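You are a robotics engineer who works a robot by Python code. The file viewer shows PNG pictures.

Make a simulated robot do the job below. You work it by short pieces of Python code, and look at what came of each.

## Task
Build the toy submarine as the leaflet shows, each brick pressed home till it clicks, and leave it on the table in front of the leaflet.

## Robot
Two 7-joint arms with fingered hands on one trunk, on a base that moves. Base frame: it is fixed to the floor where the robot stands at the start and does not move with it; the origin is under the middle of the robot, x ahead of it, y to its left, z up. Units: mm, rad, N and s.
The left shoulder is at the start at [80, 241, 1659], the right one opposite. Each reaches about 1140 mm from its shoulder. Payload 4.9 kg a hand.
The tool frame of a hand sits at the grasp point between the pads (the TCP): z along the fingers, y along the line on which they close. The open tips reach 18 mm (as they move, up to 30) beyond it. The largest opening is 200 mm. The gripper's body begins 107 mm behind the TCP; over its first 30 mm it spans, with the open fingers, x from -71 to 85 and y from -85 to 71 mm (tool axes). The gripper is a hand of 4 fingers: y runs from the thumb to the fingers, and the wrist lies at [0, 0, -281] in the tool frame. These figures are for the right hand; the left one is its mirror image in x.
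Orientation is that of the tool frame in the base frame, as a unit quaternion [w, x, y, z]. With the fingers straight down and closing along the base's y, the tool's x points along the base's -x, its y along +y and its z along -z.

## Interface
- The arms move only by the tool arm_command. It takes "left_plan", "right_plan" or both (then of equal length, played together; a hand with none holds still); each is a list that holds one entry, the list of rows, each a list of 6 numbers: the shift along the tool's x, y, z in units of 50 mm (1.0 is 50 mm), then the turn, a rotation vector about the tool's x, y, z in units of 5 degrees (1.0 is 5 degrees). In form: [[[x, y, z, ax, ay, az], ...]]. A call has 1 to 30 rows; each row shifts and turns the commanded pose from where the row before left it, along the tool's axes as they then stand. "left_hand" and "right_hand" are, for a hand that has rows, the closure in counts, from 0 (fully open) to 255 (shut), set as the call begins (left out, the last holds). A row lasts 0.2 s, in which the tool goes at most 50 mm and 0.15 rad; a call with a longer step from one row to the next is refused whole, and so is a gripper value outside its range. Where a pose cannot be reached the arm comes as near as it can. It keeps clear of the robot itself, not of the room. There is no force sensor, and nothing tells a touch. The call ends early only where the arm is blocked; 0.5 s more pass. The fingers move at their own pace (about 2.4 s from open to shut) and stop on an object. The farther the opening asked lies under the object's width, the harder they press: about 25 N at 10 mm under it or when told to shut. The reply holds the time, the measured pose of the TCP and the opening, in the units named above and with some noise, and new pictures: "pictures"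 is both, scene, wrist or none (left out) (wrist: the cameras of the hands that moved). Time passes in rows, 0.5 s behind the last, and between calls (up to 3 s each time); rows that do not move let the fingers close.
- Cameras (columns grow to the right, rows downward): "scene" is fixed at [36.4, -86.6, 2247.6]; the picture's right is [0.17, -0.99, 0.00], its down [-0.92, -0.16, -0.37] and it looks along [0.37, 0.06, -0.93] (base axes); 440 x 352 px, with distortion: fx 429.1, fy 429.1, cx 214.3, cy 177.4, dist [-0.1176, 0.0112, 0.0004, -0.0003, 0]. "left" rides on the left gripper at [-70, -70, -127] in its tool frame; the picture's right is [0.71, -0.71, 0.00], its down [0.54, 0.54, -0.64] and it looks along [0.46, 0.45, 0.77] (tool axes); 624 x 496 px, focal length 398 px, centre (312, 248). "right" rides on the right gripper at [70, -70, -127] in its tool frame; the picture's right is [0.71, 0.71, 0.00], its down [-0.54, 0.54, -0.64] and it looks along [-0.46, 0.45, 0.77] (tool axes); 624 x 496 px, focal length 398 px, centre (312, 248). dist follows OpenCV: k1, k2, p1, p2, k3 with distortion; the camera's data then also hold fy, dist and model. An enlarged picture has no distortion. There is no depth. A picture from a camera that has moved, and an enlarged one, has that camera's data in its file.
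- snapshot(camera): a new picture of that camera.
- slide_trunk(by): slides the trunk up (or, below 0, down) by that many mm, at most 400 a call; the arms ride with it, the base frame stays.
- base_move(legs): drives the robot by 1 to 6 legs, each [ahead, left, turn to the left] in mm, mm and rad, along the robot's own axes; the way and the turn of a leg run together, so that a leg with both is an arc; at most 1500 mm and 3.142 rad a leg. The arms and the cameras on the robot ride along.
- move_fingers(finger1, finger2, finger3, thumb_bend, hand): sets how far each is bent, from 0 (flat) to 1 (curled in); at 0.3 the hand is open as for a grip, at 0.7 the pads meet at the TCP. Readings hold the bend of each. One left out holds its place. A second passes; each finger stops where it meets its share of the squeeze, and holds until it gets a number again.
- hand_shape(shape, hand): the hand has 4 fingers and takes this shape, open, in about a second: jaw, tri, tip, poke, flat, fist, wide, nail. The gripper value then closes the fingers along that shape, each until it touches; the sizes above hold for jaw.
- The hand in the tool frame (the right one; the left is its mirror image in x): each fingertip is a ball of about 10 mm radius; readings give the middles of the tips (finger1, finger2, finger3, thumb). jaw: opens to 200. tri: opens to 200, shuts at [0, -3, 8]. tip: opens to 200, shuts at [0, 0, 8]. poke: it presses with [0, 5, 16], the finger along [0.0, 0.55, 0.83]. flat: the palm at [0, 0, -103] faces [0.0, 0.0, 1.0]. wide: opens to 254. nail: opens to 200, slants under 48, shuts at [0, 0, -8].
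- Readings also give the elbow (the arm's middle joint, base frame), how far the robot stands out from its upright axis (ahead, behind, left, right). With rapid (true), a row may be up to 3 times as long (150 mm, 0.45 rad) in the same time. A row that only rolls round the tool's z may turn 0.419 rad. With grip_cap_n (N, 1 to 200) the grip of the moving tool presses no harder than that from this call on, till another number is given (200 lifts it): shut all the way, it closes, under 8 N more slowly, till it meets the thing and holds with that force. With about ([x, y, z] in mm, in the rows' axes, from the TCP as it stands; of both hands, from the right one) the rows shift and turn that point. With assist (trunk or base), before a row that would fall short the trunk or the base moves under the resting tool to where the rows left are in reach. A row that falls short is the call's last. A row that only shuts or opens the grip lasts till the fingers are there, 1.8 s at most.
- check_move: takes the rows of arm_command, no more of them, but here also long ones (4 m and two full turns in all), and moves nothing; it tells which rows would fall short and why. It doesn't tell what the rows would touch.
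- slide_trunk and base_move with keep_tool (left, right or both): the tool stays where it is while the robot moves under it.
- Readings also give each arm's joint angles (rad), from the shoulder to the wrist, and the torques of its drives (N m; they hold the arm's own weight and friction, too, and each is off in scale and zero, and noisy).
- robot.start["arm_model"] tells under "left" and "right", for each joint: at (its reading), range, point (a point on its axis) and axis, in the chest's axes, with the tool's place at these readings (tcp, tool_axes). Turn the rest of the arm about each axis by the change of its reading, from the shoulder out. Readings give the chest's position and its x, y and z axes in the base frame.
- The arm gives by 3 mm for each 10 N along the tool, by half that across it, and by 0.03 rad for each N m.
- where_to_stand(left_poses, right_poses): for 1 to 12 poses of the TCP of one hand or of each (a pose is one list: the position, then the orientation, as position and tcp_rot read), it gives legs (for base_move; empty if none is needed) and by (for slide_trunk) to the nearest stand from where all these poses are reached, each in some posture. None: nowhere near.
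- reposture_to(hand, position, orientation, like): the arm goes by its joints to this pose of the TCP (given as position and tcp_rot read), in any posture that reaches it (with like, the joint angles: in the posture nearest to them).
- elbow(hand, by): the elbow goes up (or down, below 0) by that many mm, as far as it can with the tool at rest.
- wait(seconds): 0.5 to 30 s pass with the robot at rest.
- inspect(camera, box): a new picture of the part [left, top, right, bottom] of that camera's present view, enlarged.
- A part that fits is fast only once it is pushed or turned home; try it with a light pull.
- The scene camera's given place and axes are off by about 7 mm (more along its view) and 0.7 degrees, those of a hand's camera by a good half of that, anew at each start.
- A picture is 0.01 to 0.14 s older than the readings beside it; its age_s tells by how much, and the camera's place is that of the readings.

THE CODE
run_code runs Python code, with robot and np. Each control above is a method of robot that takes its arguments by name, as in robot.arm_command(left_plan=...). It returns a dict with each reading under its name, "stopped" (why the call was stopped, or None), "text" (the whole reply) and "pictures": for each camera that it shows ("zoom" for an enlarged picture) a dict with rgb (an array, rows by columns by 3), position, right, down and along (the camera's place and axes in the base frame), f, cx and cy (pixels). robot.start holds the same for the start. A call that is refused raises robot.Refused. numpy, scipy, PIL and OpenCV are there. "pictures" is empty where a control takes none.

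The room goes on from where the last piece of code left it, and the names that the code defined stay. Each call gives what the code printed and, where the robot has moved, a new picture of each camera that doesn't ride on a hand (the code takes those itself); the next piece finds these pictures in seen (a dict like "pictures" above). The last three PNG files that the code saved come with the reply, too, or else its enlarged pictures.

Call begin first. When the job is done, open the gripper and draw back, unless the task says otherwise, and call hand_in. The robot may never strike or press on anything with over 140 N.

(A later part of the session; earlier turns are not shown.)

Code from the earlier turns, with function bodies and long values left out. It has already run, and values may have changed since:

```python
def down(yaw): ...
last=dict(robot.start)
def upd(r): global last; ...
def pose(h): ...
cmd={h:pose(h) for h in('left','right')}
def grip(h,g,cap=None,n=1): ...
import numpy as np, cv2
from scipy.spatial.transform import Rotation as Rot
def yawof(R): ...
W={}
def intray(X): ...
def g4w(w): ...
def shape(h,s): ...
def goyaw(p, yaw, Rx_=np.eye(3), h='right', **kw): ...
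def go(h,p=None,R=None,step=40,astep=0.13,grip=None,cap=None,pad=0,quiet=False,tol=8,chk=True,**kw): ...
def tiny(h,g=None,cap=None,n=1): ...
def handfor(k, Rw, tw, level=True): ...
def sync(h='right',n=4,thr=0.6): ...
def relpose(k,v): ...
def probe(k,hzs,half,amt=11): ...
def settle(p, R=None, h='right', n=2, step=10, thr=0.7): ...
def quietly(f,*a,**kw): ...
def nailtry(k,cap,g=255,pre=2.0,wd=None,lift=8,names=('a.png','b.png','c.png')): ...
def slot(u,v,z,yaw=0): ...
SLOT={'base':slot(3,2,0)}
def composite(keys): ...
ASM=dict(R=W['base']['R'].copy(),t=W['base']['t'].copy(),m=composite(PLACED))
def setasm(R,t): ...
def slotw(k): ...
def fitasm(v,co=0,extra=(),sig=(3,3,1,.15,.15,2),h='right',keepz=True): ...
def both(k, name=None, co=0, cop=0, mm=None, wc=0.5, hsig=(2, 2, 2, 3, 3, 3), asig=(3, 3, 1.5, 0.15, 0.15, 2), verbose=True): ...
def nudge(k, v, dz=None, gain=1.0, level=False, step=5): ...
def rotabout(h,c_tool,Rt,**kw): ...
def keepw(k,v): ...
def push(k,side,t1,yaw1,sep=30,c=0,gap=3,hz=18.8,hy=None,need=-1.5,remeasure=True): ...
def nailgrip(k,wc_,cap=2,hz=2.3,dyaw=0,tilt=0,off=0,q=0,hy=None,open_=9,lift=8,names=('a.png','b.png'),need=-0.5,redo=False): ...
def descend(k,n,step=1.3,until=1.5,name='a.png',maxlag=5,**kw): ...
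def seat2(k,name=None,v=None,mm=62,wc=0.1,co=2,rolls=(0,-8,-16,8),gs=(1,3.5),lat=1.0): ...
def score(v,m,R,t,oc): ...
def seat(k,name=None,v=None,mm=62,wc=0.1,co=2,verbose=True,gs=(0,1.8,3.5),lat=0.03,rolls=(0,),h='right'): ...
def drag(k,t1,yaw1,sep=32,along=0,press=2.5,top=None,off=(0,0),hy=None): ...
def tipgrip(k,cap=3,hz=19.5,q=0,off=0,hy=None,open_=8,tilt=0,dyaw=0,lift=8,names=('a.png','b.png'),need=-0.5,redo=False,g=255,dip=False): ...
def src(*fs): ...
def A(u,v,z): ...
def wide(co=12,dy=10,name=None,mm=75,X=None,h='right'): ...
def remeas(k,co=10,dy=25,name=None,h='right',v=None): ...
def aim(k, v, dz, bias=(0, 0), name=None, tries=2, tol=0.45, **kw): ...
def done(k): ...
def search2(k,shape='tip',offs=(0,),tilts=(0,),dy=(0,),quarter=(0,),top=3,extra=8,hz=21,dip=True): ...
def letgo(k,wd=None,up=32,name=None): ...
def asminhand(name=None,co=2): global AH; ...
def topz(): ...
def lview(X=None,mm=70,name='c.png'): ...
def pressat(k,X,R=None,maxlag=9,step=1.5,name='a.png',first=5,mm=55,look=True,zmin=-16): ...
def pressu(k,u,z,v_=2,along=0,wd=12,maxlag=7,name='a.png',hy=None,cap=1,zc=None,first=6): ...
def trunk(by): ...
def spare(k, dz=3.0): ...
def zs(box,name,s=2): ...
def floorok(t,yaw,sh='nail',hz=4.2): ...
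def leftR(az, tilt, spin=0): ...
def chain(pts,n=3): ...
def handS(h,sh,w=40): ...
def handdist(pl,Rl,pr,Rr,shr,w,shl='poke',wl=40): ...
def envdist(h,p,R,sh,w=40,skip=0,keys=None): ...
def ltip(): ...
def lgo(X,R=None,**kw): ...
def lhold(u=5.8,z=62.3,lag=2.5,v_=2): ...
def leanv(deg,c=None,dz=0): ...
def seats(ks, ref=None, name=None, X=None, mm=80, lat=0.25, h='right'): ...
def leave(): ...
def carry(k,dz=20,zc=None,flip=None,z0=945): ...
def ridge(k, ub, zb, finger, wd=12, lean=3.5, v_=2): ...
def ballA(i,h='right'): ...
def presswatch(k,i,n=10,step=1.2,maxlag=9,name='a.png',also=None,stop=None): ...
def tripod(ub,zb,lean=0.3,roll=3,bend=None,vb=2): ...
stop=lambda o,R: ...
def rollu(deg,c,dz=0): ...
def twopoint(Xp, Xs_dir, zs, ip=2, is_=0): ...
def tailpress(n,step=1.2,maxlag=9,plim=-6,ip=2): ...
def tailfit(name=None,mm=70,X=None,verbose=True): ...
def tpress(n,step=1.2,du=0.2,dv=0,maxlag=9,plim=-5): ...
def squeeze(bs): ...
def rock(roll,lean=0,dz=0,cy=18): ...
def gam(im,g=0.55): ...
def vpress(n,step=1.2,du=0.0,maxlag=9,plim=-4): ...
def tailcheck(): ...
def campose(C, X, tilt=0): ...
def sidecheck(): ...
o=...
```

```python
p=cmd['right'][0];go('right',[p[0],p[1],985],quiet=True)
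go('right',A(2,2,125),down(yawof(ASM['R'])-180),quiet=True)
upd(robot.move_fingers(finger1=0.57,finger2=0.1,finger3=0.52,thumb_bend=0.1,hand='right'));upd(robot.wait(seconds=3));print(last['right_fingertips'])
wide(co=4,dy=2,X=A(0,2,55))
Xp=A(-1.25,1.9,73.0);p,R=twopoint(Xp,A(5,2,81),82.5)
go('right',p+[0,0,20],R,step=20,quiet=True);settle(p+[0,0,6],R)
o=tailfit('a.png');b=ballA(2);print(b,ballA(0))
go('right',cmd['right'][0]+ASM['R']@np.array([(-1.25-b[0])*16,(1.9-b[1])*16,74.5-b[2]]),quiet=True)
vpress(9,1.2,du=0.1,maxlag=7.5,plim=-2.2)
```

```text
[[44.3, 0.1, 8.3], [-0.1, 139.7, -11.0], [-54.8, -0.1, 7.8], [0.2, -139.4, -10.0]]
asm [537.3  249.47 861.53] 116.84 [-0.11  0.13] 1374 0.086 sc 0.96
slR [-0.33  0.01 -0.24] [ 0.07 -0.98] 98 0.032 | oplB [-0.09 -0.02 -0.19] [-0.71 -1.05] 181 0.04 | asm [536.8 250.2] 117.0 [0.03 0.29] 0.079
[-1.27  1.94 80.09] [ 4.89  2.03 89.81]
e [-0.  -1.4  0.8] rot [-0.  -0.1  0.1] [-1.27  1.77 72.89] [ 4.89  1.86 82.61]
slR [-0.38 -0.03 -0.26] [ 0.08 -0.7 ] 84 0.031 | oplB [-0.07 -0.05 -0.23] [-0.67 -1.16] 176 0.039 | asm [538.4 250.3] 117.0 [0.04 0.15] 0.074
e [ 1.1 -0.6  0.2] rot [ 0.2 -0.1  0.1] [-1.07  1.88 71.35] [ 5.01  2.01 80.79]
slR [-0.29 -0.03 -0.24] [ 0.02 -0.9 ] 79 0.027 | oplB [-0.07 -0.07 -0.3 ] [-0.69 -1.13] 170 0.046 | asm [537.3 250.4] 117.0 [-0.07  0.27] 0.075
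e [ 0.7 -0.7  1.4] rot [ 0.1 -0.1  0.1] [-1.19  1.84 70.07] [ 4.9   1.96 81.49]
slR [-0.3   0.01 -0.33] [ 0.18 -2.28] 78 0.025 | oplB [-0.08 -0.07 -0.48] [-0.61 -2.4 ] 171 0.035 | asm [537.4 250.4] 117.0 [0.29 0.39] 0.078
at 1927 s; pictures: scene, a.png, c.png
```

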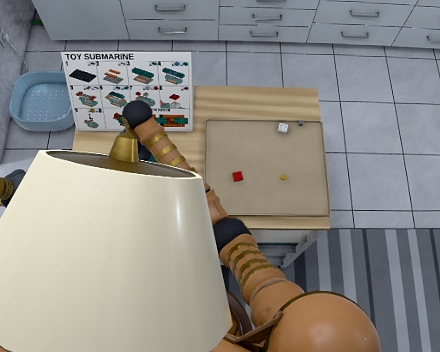

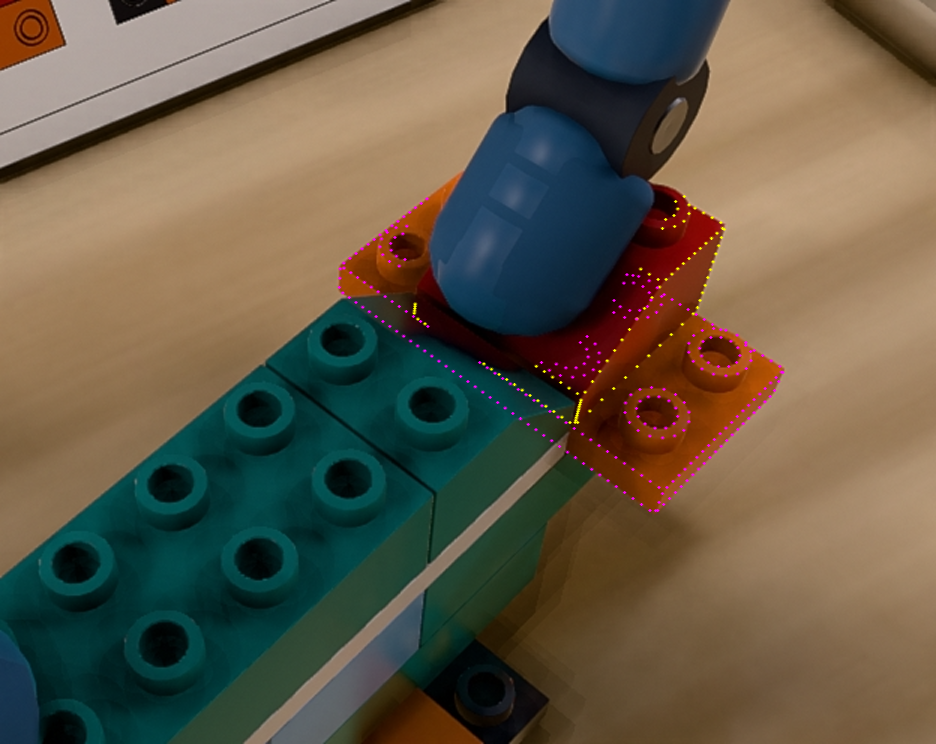

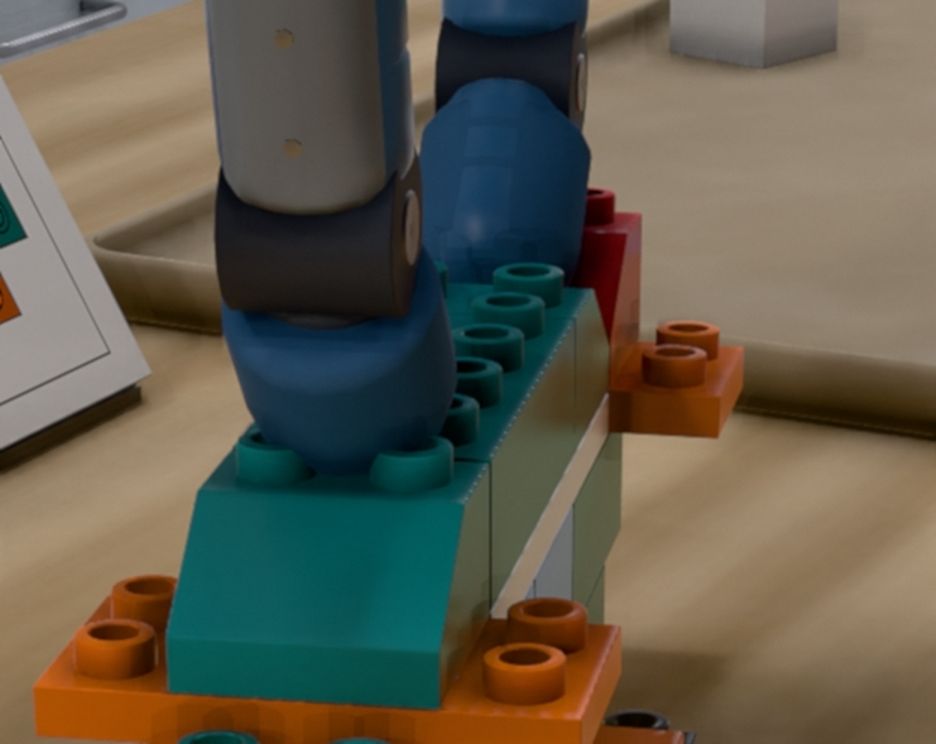

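```python
go('right',cmd['right'][0]+[0,0,42],step=48,quiet=True,tol=30)
go('right',A(-1,2,122),down(yawof(ASM['R'])-180),quiet=True)
upd(robot.move_fingers(finger1=0.33,finger2=0.635,finger3=0.0,thumb_bend=0.635,hand='right'));upd(robot.wait(seconds=3));print(last['right_fingertips'])
ay=yawof(ASM['R']);R=Rot.from_rotvec(ASM['R']@np.radians([-0.6,-8.7,0])).as_matrix()@down(ay-180);p=A(-1.45,2,65)-R@[0,0,8]
go('right',p+[0,0,40],R,quiet=True);wide(co=5,dy=3,X=A(0,2,55))
tripod(-1.4,66,lean=-8.7,roll=-0.6,vb=2.0)
o=tailfit('a.png');print(ballA(1),ballA(3),ballA(0));lview(A(-1,2,55),55)
```

```text
[[101.4, 0.5, 8.1], [0.3, 27.8, 7.6], [-138.6, 0.4, -10.0], [0.2, -27.1, 7.4]]
asm [538.29 247.92 861.37] 116.63 [-0.09  0.28] 1236 0.093 sc 0.94
[ 4.89  1.97 83.84] [-1.36  0.26 68.92] [-1.36  3.69 68.35]
slR [-0.12  0.   -0.06] [ 0.1  -3.02] 168 0.06 | oplB [ 0.09 -0.1  -0.03] [ 0.31 -2.22] 36 0.059 | asm [539. 248.] 116.7 [0.04 0.27] 0.069
[-1.37  0.31 68.92] [-1.37  3.74 68.35] [ 4.88  2.01 83.84]
at 1937 s; pictures: scene, a.png, c.png
```

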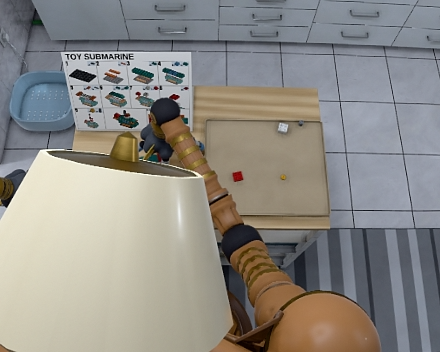

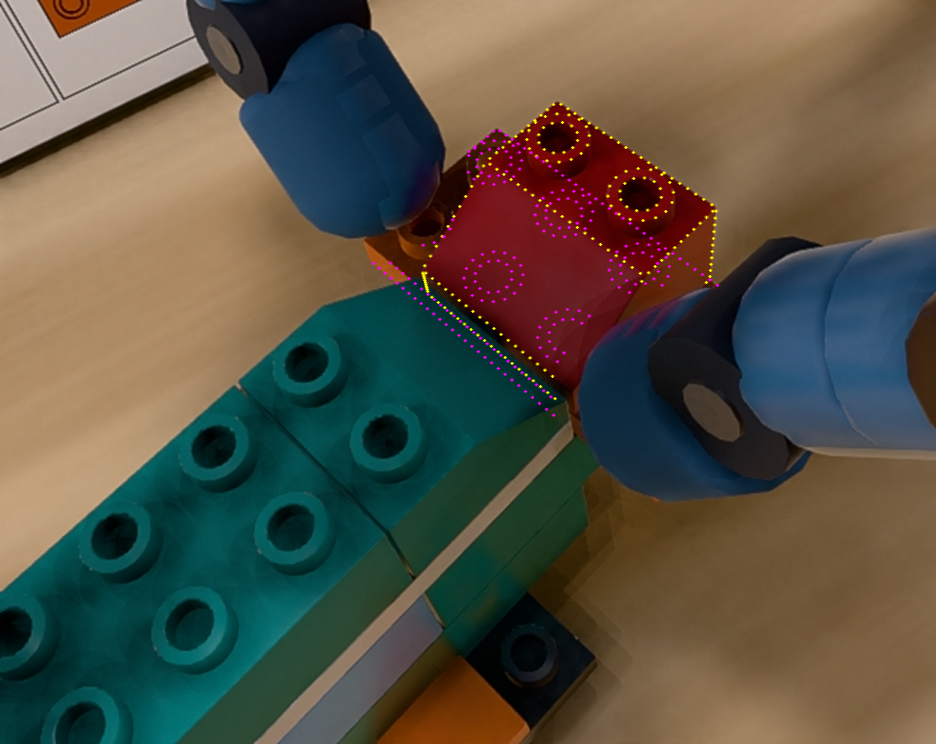

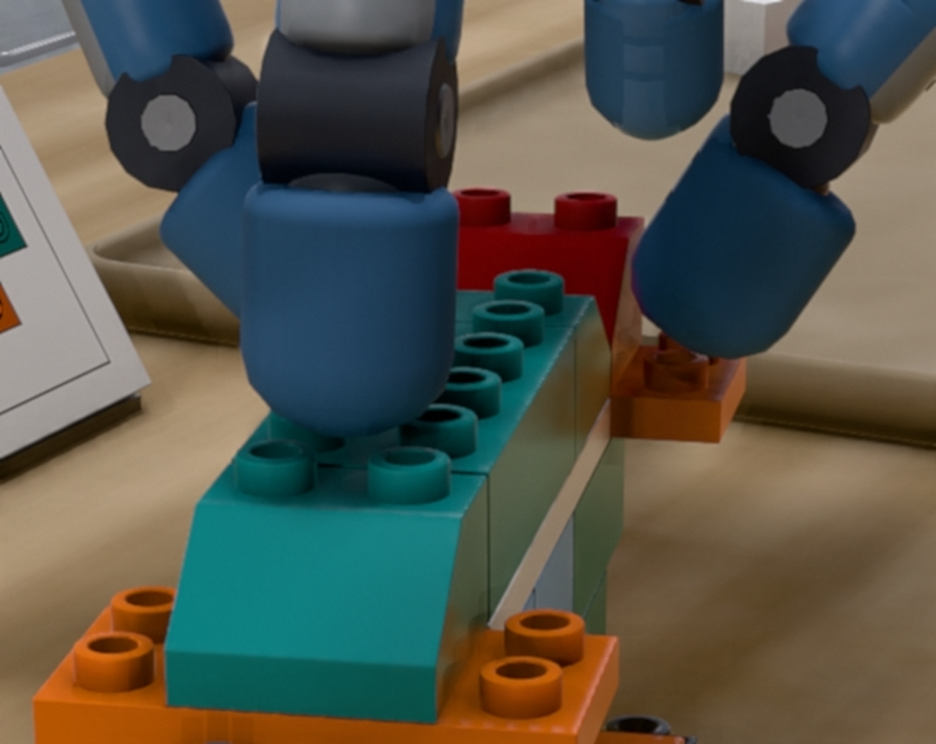

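```python
upd(robot.move_fingers(finger2=0.647,thumb_bend=0.647,hand='right'));upd(robot.wait(seconds=1));print(last['right_fingertips'])
go('right',cmd['right'][0]+ASM['R']@np.array([0.3,-0.4,-1.5]),quiet=True)
ok=0
for i in range(8):
    go('right',cmd['right'][0]+ASM['R']@np.array([0.1,0,-0.9]),quiet=True,pad=1,tol=30);e=ASM['R'].T@(pose('right')[0]-cmd['right'][0])
    print('e',e.round(1),ballA(1),ballA(3),ballA(0));o=tailfit('a.png');ro,pi=o['slR'][1]
    ok=(-0.15<ro<0.7 and pi>-1.4 and i>1)
    if ok or (i>2 and e[2]>4.6) or pi<-3.8 or abs(ro-0.3)>0.9:break
if ok:go('right',cmd['right'][0]+[0,0,45],step=48,quiet=True,tol=30)
print(ok);lview(A(-1,2,55),55)
```

```text
[[101.4, 0.5, 8.1], [0.2, 24.2, 8.3], [-138.6, 0.4, -10.0], [0.0, -25.1, 7.8]]
e [0.6 0.4 1. ] [-1.36  0.51 66.17] [-1.36  3.59 65.95] [ 4.89  1.98 81.84]
slR [0.07 0.12 0.23] [ 0.18 -3.06] 153 0.061 | oplB [ 0.05 -0.03 -0.13] [-0.32 -2.76] 13 0.022 | asm [538.4 248.5] 116.7 [0.4  0.38] 0.074
e [ 0.3 -0.4  1.4] [-1.4   0.45 66.55] [-1.41  3.52 65.4 ] [ 4.9   1.93 83.6 ]
slR [-0.23 -0.13 -0.2 ] [-0.66 -1.23] 150 0.066 | oplB [ 0.03  0.01 -0.09] [-1.48 -1.36] 15 0.022 | asm [538.5 248.4] 116.7 [0.54 0.46] 0.073
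False
at 1941 s; pictures: scene, a.png, c.png
```

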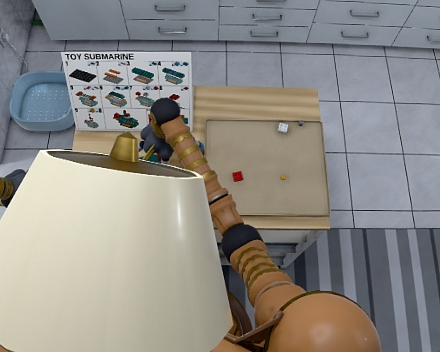

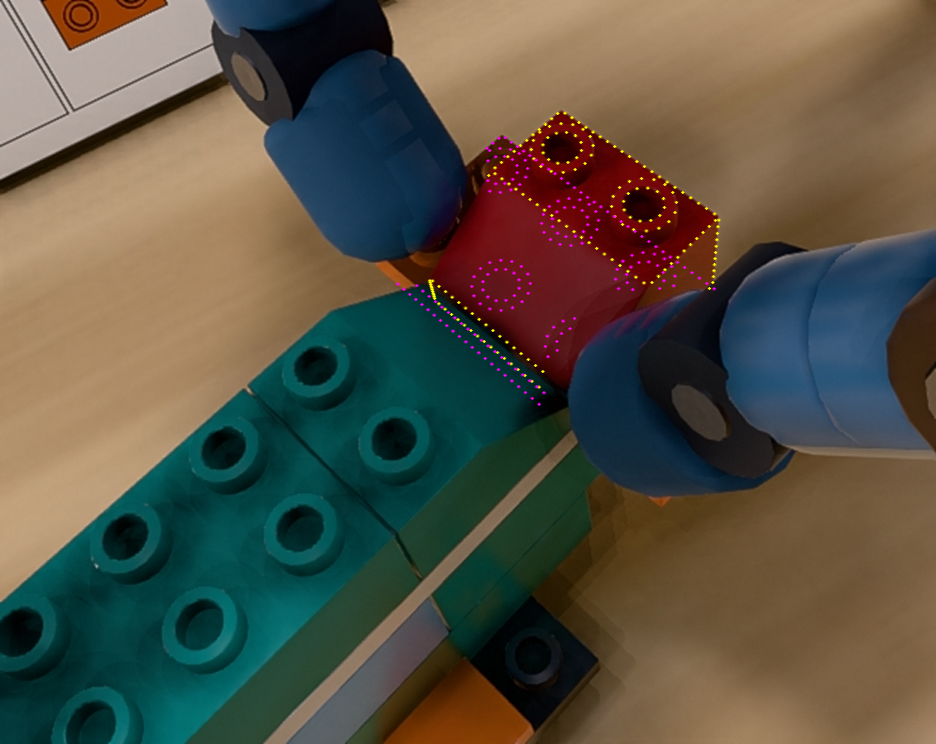

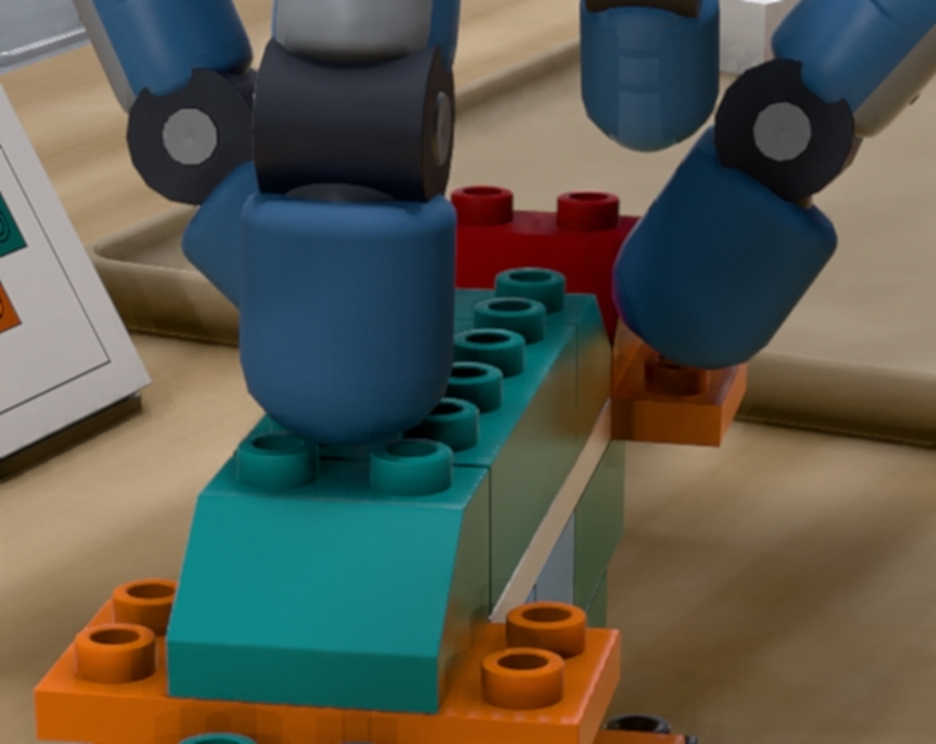

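```python
ok=0
for i in range(6):
    o=rock(0.35 if o['slR'][1][0]<0.1 else 0,0,-0.35,cy=-24);ro,pi=o['slR'][1]
    ok=(0.05<ro<0.7 and pi>-1.5)
    if ok or ro>0.9:break
if ok:go('right',cmd['right'][0]+[0,0,45],step=48,quiet=True,tol=30)
print(ok);lview(A(-1,2,55),55)
```

```text
e [1.  0.2 1.3] rot [ 0.1 -0.4 -0.2] [-1.34  0.42 66.38] [-1.38  3.62 65.89] [ 4.95  1.9  81.34]
slR [-0.23 -0.12 -0.22] [-0.1  -1.16] 152 0.056 | oplB [ 0.02  0.01 -0.1 ] [-0.79 -1.25] 18 0.044 | asm [538.7 248.5] 116.6 [0.03 0.28] 0.064
e [ 1.4 -0.8  3.3] rot [ 0.2 -0.5 -0.1] [-1.38  0.43 65.98] [-1.31  3.53 65.12] [ 4.91  2.   81.67]
slR [-0.01 -0.04 -0.02] [-0.3  -1.34] 149 0.074 | oplB [-0.03 -0.03  0.28] [-0.79 -4.11] 20 0.064 | asm [539.1 248.6] 116.9 [0.17 0.29] 0.068
e [-0.1 -0.1  3.8] rot [-0.2 -0.2 -0.1] [-1.41  0.58 65.16] [-1.42  3.66 65.69] [ 4.98  1.96 82.54]
slR [0.08 0.03 0.  ] [ 0.33 -1.49] 143 0.053 | oplB [-0.07  0.06 -0.52] [-0.54 -0.01] 9 0.023 | asm [539.7 249.6] 116.2 [0.6  0.55] 0.071
True
at 1944 s; pictures: scene, a.png, c.png
```

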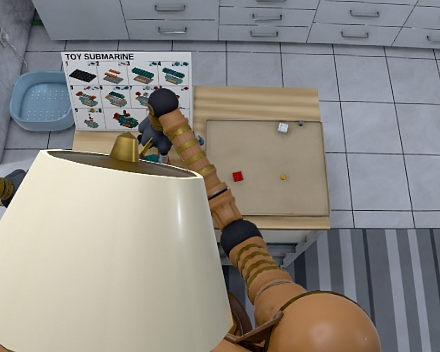

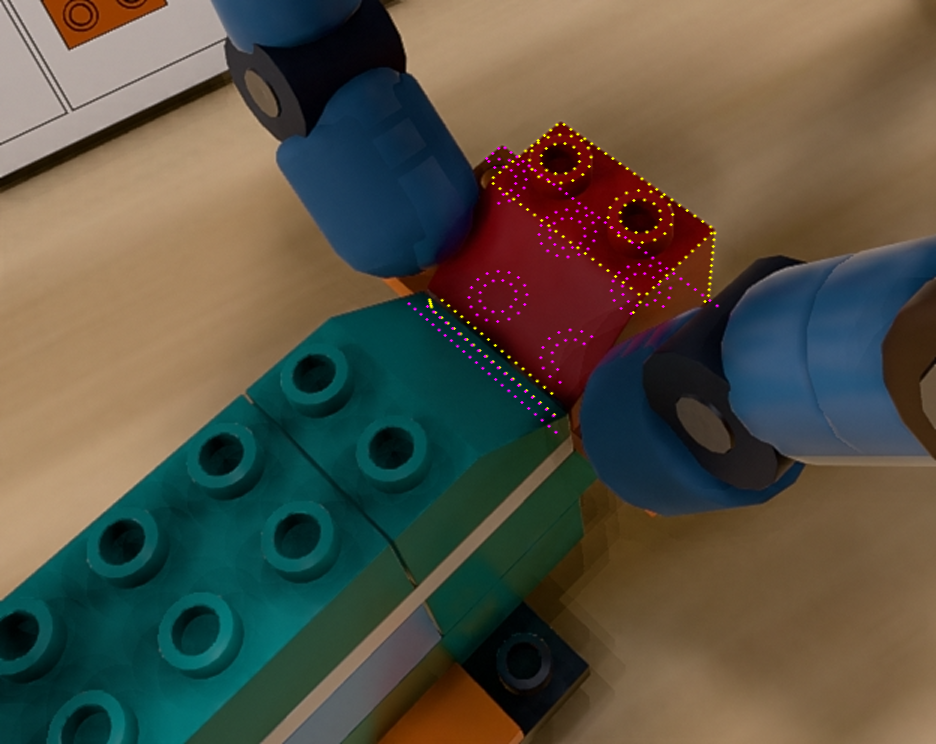

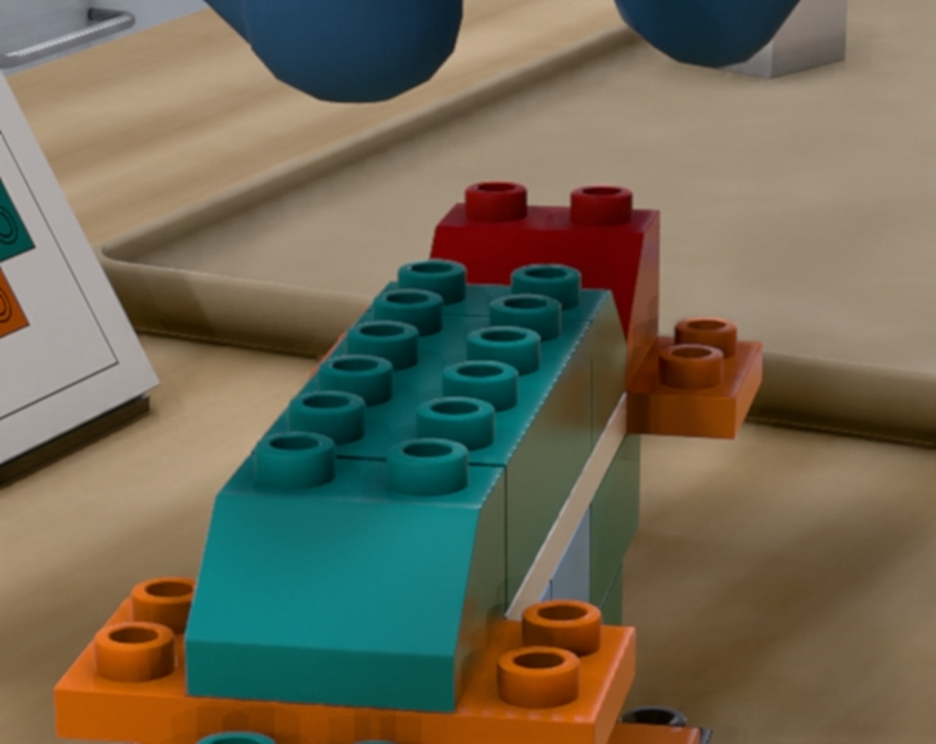

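```python
upd(robot.move_fingers(finger2=0.55,thumb_bend=0.55,hand='right'))
go('right',cmd['right'][0]+[0,0,5],quiet=True);wide(co=6,dy=4,X=A(0,2,55))
sidecheck()
```

```text
asm [539.81 243.79 861.48] 116.55 [-0.01  0.26] 1404 0.096 sc 0.95
ref [539.09 244.29 861.88] 116.58 [0.03 0.17] 516 0.088
   slR e [-0.06 -0.09 -0.18] yaw -0.46 tilt [ 0.41 -0.73] 191 0.056 [0.09 0.16 0.18]
  oplB e [ 0.24 -0.03 -0.35] yaw -0.11 tilt [-0.06 -0.83] 167 0.058 [0.27 0.29 0.46]
   slB e [ 0.02  0.06 -0.01] yaw -0.01 tilt [ 0.16 -0.22] 212 0.071 [0.09 0.19 0.15]
at 1949 s; pictures: scene, a.png
```

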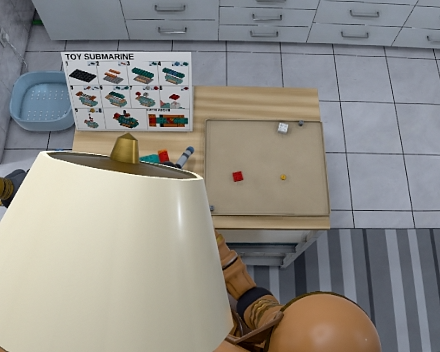

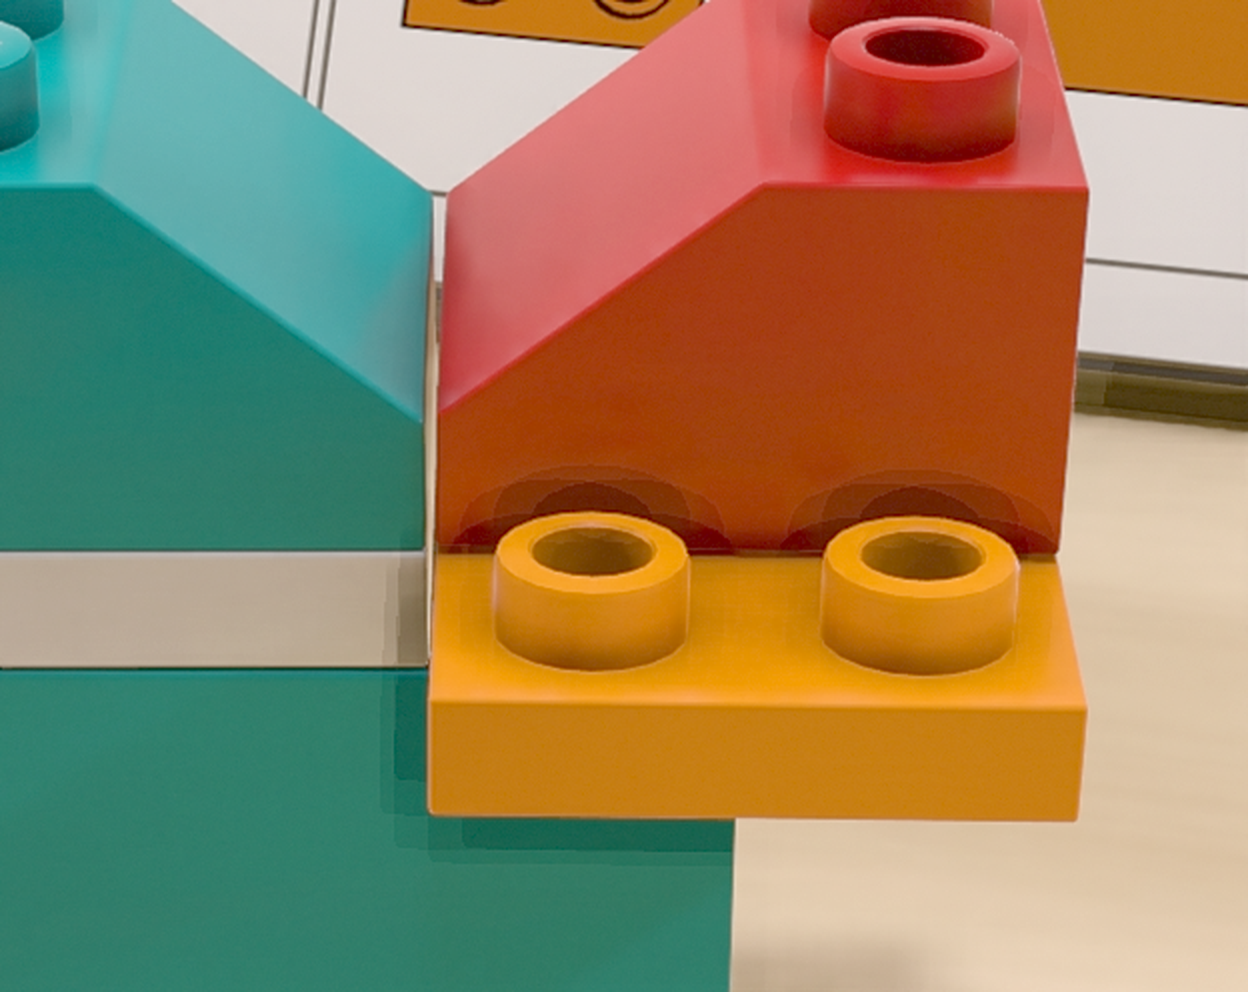

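```python
p=cmd['right'][0];go('right',[p[0],p[1],975],quiet=True)
go('right',[540,0,975],down(-60),quiet=True);go('right',[600,-80,955],down(-84),quiet=True)
tiny('right',cap=3);upd(robot.hand_shape(shape='tip',hand='right'));print(last['right_shape'],last['right_fingertips'],last['right_joint angles'])
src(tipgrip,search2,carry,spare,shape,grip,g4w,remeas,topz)
```

```text
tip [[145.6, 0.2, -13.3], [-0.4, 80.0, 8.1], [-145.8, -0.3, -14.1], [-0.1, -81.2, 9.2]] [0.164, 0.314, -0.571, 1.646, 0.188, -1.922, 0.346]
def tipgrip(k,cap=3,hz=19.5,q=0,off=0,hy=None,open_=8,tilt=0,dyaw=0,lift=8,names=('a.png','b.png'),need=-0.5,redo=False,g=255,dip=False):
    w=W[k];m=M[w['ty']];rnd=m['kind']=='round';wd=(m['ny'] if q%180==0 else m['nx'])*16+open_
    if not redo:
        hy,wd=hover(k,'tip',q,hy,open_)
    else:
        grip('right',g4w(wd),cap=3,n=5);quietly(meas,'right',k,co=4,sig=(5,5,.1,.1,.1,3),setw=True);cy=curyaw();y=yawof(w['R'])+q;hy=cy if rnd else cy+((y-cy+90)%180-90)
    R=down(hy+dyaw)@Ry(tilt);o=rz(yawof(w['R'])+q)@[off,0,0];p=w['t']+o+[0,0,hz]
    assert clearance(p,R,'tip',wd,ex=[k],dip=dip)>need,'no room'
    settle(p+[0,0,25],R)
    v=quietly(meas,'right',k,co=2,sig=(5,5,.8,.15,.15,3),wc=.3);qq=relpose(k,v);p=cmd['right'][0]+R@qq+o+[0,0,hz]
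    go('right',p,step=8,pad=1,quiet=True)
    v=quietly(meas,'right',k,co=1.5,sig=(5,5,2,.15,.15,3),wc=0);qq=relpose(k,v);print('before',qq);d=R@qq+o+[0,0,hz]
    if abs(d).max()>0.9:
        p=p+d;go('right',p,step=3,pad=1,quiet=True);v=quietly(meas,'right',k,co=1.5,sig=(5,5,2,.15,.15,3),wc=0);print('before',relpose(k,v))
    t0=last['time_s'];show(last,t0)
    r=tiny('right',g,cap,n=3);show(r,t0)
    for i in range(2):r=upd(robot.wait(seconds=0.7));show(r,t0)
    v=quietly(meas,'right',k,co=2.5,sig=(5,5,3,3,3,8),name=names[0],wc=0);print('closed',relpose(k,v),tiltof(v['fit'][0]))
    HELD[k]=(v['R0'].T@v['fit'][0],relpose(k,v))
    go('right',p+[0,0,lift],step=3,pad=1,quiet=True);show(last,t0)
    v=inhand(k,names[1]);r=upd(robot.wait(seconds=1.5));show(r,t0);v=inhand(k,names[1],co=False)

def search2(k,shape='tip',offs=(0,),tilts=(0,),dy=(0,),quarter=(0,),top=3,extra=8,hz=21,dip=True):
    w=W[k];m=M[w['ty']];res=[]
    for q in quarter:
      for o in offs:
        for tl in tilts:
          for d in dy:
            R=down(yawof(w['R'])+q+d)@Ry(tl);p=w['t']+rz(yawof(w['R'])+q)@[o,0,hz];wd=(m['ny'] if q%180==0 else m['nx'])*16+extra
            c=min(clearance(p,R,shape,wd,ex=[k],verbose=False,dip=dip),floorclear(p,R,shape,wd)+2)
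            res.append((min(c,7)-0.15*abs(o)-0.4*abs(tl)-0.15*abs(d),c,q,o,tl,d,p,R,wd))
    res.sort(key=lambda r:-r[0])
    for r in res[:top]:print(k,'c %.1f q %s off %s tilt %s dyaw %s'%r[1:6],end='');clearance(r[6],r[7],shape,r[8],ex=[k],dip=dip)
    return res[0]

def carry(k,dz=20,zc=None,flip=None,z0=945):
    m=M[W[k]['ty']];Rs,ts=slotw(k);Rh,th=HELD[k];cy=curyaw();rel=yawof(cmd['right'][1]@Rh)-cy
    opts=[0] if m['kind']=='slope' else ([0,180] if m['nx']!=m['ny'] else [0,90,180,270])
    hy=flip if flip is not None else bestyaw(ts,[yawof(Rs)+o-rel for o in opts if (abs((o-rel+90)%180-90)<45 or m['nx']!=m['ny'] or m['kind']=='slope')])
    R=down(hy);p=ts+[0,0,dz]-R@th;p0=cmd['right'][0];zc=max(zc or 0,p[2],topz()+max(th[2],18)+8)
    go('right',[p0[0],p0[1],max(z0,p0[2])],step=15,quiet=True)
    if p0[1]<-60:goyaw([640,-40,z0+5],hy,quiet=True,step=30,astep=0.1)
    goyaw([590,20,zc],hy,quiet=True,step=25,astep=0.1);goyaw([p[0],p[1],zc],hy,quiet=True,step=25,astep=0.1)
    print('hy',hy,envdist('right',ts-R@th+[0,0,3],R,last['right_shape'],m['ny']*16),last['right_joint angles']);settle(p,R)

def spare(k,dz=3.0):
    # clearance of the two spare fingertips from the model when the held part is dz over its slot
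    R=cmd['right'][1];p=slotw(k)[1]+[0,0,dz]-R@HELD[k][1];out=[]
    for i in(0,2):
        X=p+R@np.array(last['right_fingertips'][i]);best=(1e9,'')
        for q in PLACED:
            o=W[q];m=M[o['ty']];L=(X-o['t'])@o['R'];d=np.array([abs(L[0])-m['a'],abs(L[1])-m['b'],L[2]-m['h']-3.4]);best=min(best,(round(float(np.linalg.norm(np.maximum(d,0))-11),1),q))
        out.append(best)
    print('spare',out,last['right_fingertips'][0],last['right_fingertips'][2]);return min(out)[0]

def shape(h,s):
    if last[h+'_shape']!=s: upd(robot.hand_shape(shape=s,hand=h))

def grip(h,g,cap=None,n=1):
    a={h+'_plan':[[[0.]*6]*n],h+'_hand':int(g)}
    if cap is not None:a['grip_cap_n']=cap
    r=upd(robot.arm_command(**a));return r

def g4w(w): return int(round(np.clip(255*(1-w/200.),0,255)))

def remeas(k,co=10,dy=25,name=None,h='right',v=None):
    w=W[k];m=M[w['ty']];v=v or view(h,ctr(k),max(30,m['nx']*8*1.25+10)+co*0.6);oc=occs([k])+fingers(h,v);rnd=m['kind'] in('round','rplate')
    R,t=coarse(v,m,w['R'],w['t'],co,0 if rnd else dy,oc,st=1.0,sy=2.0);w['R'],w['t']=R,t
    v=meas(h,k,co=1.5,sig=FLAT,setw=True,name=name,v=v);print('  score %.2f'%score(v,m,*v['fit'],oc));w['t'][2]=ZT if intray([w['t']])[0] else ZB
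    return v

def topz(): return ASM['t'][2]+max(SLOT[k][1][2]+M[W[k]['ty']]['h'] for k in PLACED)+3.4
at 1954 s; pictures: scene
```

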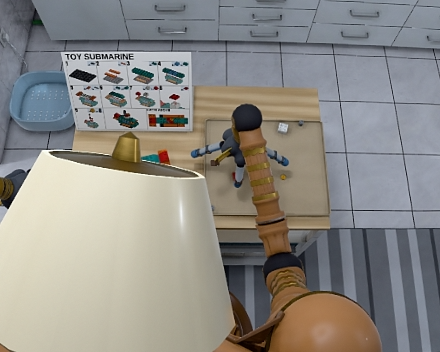

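```python
k='w22';print(W[k]['t'],yawof(W[k]['R']))
r=search2(k,quarter=(0,90),offs=(0,),dy=(0,))
tipgrip(k,cap=3,hz=21,q=90,dip=True,need=2)
```

```text
[ 787.79 -210.53  866.3 ] -95.43938937476639
w22 c 8.7 q 90 off 0 tilt 0 dyaw 0  clear: [('rim1', 8.7, (0, 32)), ('grayA', 21.4, (0, -41)), ('yel', 42.6, (143, 0)), ('rim2', 84.1, (0, -70))]
w22 c -6.8 q 0 off 0 tilt 0 dyaw 0  clear: [('rim1', -6.8, (0, 32)), ('rim2', 8.4, (-136, 0)), ('grayA', 38.2, (0, 41)), ('yel', 113.3, (0, -70))]
w22 [ 788.14 -210.86  866.69] yaw -95.34 tilt [-0.02 -0.01] 213 0.079 [0.1  0.11 0.25]
  clear: [('rim1', 8.4, (0, -32)), ('grayA', 20.8, (0, 41)), ('yel', 42.5, (-143, 0)), ('rim2', 83.8, (0, 70))]
before [ 0.58  0.2  20.4 ]
  t 0.0 w 39.4 f2 (30.3 7.9) th (-29.8 8.4) f1 (146 -13) z 887.8
  t 1.4 w 26.8 f2 (24.2 8.9) th (-23.2 8.3) f1 (133 -4) z 887.9
  t 2.1 w 26.8 f2 (24.2 8.9) th (-23.2 8.3) f1 (132 -4) z 887.9
  t 2.8 w 26.8 f2 (24.2 8.9) th (-23.2 8.3) f1 (132 -4) z 887.9
closed [ 0.42  0.27 20.26] [0.46 0.2 ]
  t 3.9 w 26.7 f2 (24.2 8.9) th (-23.2 8.3) f1 (132 -4) z 895.5
in hand w22 [ 0.49  0.14 20.23] rel yaw -270.04 tilt(world) [0.74 0.04] z 875.5 {'n': 219, 'med': 0.053, 'sd': array([0.15, 0.17, 0.24, 0.27, 0.19, 0.16])}
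  t 5.4 w 26.7 f2 (24.2 8.9) th (-23.2 8.3) f1 (132 -4) z 895.3
in hand w22 [ 0.49  0.14 20.22] rel yaw -270.03 tilt(world) [0.74 0.05] z 875.4 {'n': 219, 'med': 0.053, 'sd': array([0.15, 0.17, 0.24, 0.27, 0.19, 0.16])}
at 1969 s; pictures: scene, a.png, b.png
```

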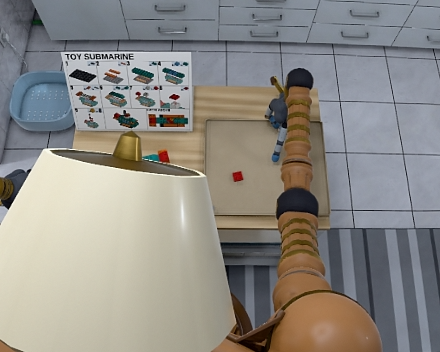

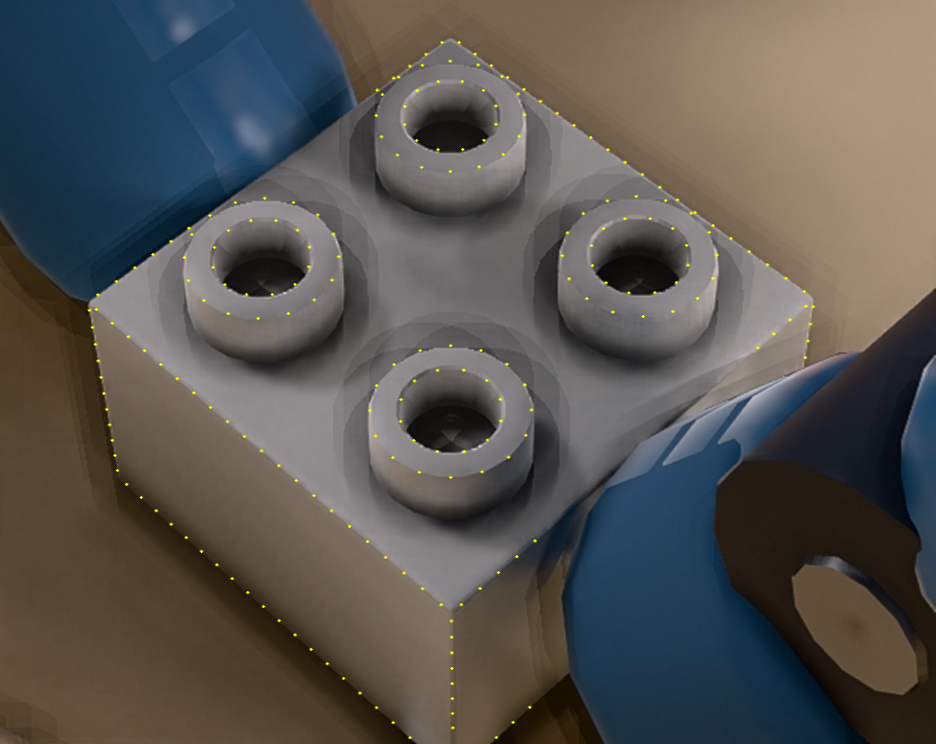

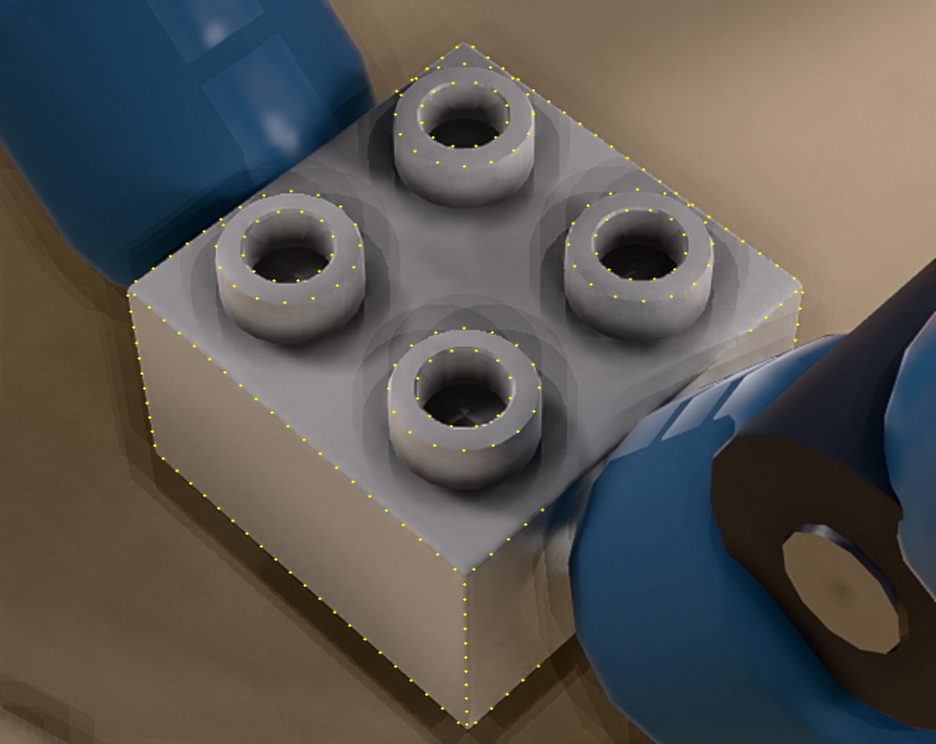

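```python
SLOT[k]=slot(3,2,70.4,0)
p=cmd['right'][0];go('right',[p[0],p[1],940],step=15,quiet=True)
goyaw([660,-70,945],-63.5,quiet=True,step=25,astep=0.1)
trunk(55)
carry(k,16);spare(k)
v=both(k,'a.png',co=4,cop=2);lview(A(3,2,75),60)
```

```text
left [ 1.32 -1.41  0.26] right [ 0.  -1.8 -0.9] chest [-28.0, 1.0, 1595.7] [-0.607, -0.541, 1.143, 2.007, 0.906, -1.623, -2.03] [0.176, 0.456, -0.674, 1.318, 0.298, -1.691, 0.017]
hy -63.66662878265504 [('t24b', 6.4), ('wpl', 23.2), ('slB', 24.8)] [-0.401, 0.621, -0.695, 1.143, 0.405, -1.648, 0.569]
spare [(60.8, 't23b'), (31.8, 'slR')] [132.4, -0.5, -3.8] [-132.1, 0.2, -1.9]
z 967.7/966.8 e [ 0.14 -1.52 14.64] yaw -0.09 tilt [-0.27 -0.08] | hand [ 0.48  0.25 20.81] 219 0.063 | asm [539.55 243.98 861.58] 116.43 [-0.18  0.16] 939 0.102
at 1985 s; pictures: scene, a.png, c.png
```

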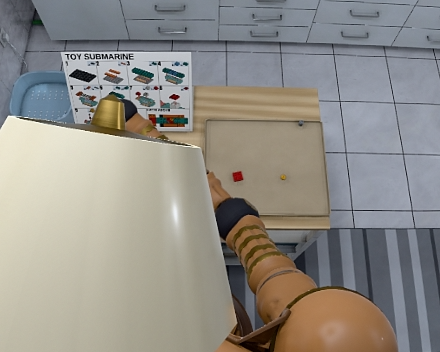

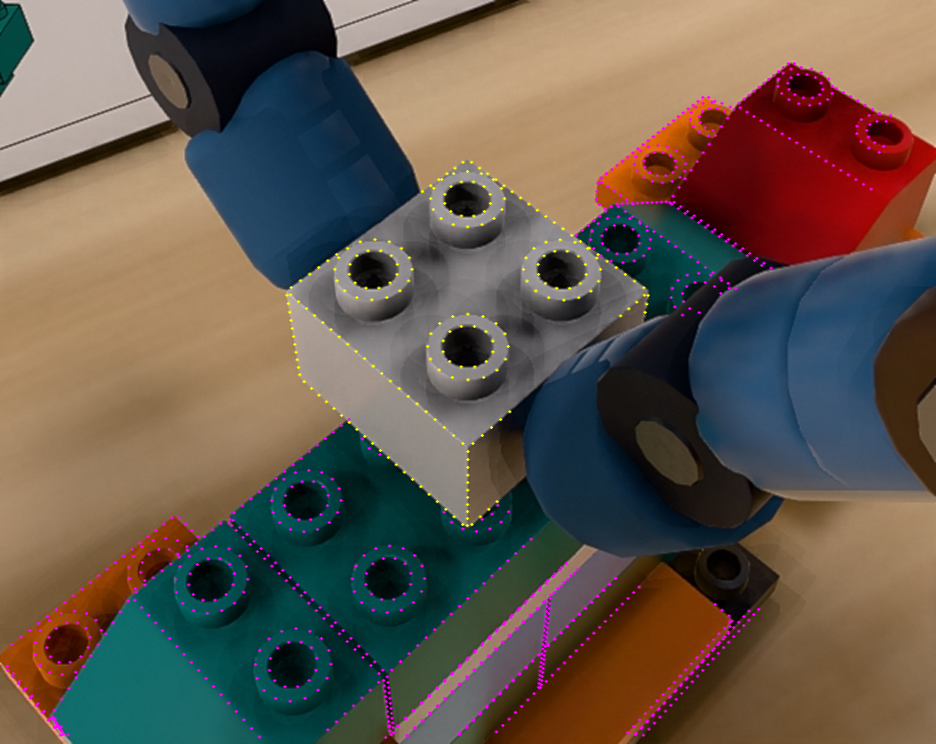

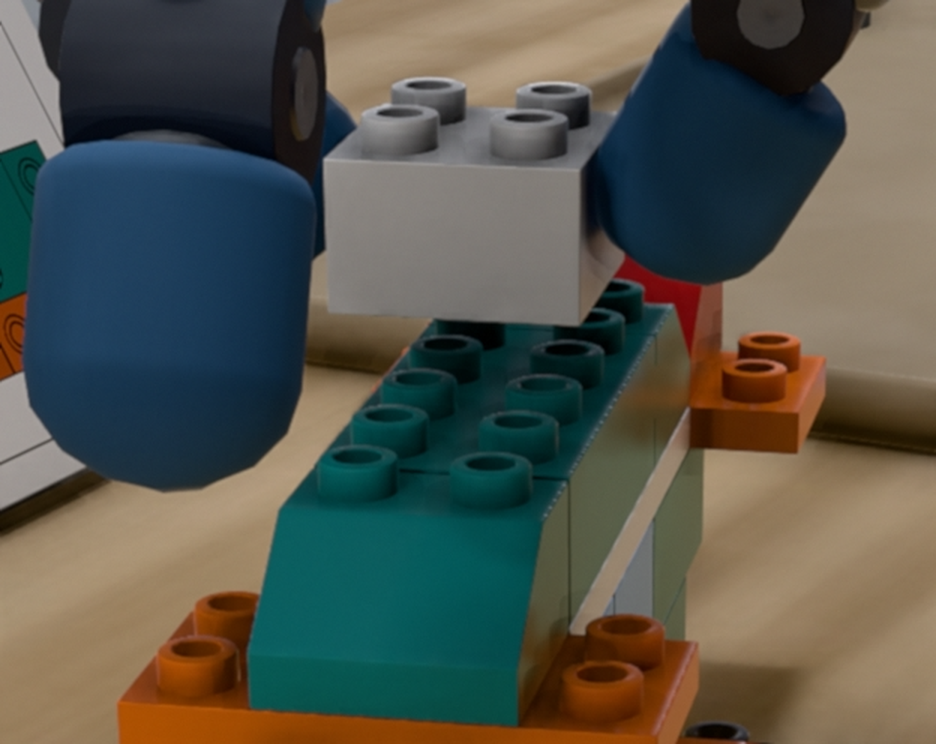

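```python
v=aim(k,v,7.0,name='a.png',tries=3);sync(n=3)
v=descend(k,4,step=1.2,until=3.8,maxlag=2.2);lview(A(3,2,75),50)
```

```text
z 960.1/960.0 e [0.53 0.13 7.71] yaw -0.14 tilt [-0.22 -0.01] | hand [ 0.54  0.15 20.71] 220 0.067 | asm [540.16 244.49 860.86] 116.48 [-0.19  0.16] 966 0.096
z 959.4/959.5 e [-0.28  0.09  6.85] yaw -0.13 tilt [-0.24  0.07] | hand [ 0.51  0.17 20.72] 219 0.062 | asm [539.21 244.68 861.39] 116.45 [-0.14  0.18] 952 0.094
z 958.2/958.4 e [ 0.01 -0.34  5.42] yaw 0.31 tilt [-0.28  0.17] | hand [ 0.54  0.13 20.65] 222 0.063 | asm [539.41 245.05 861.38] 116.43 [-0.12  0.22] 976 0.091
z 957.0/957.4 e [-0.72 -0.46  4.61] yaw 0.31 tilt [-0.25 -0.61] | hand [ 0.62  0.25 20.81] 220 0.066 | asm [539.95 244.52 861.88] 116.48 [-0.14  0.17] 972 0.093
z 955.8/956.5 e [0.25 0.16 4.02] yaw 0.13 tilt [ 0.03 -0.58] | hand [ 0.57  0.15 20.54] 219 0.06 | asm [540.61 244.45 861.58] 116.56 [-0.14  0.17] 997 0.098
z 954.6/956.1 e [0.28 0.18 3.92] yaw 0.10 tilt [-0.05 -0.06] | hand [ 0.38  0.03 20.1 ] 221 0.061 | asm [540.63 244.33 861.6 ] 116.56 [-0.13  0.19] 998 0.098
at 1988 s; pictures: scene, a.png, c.png
```

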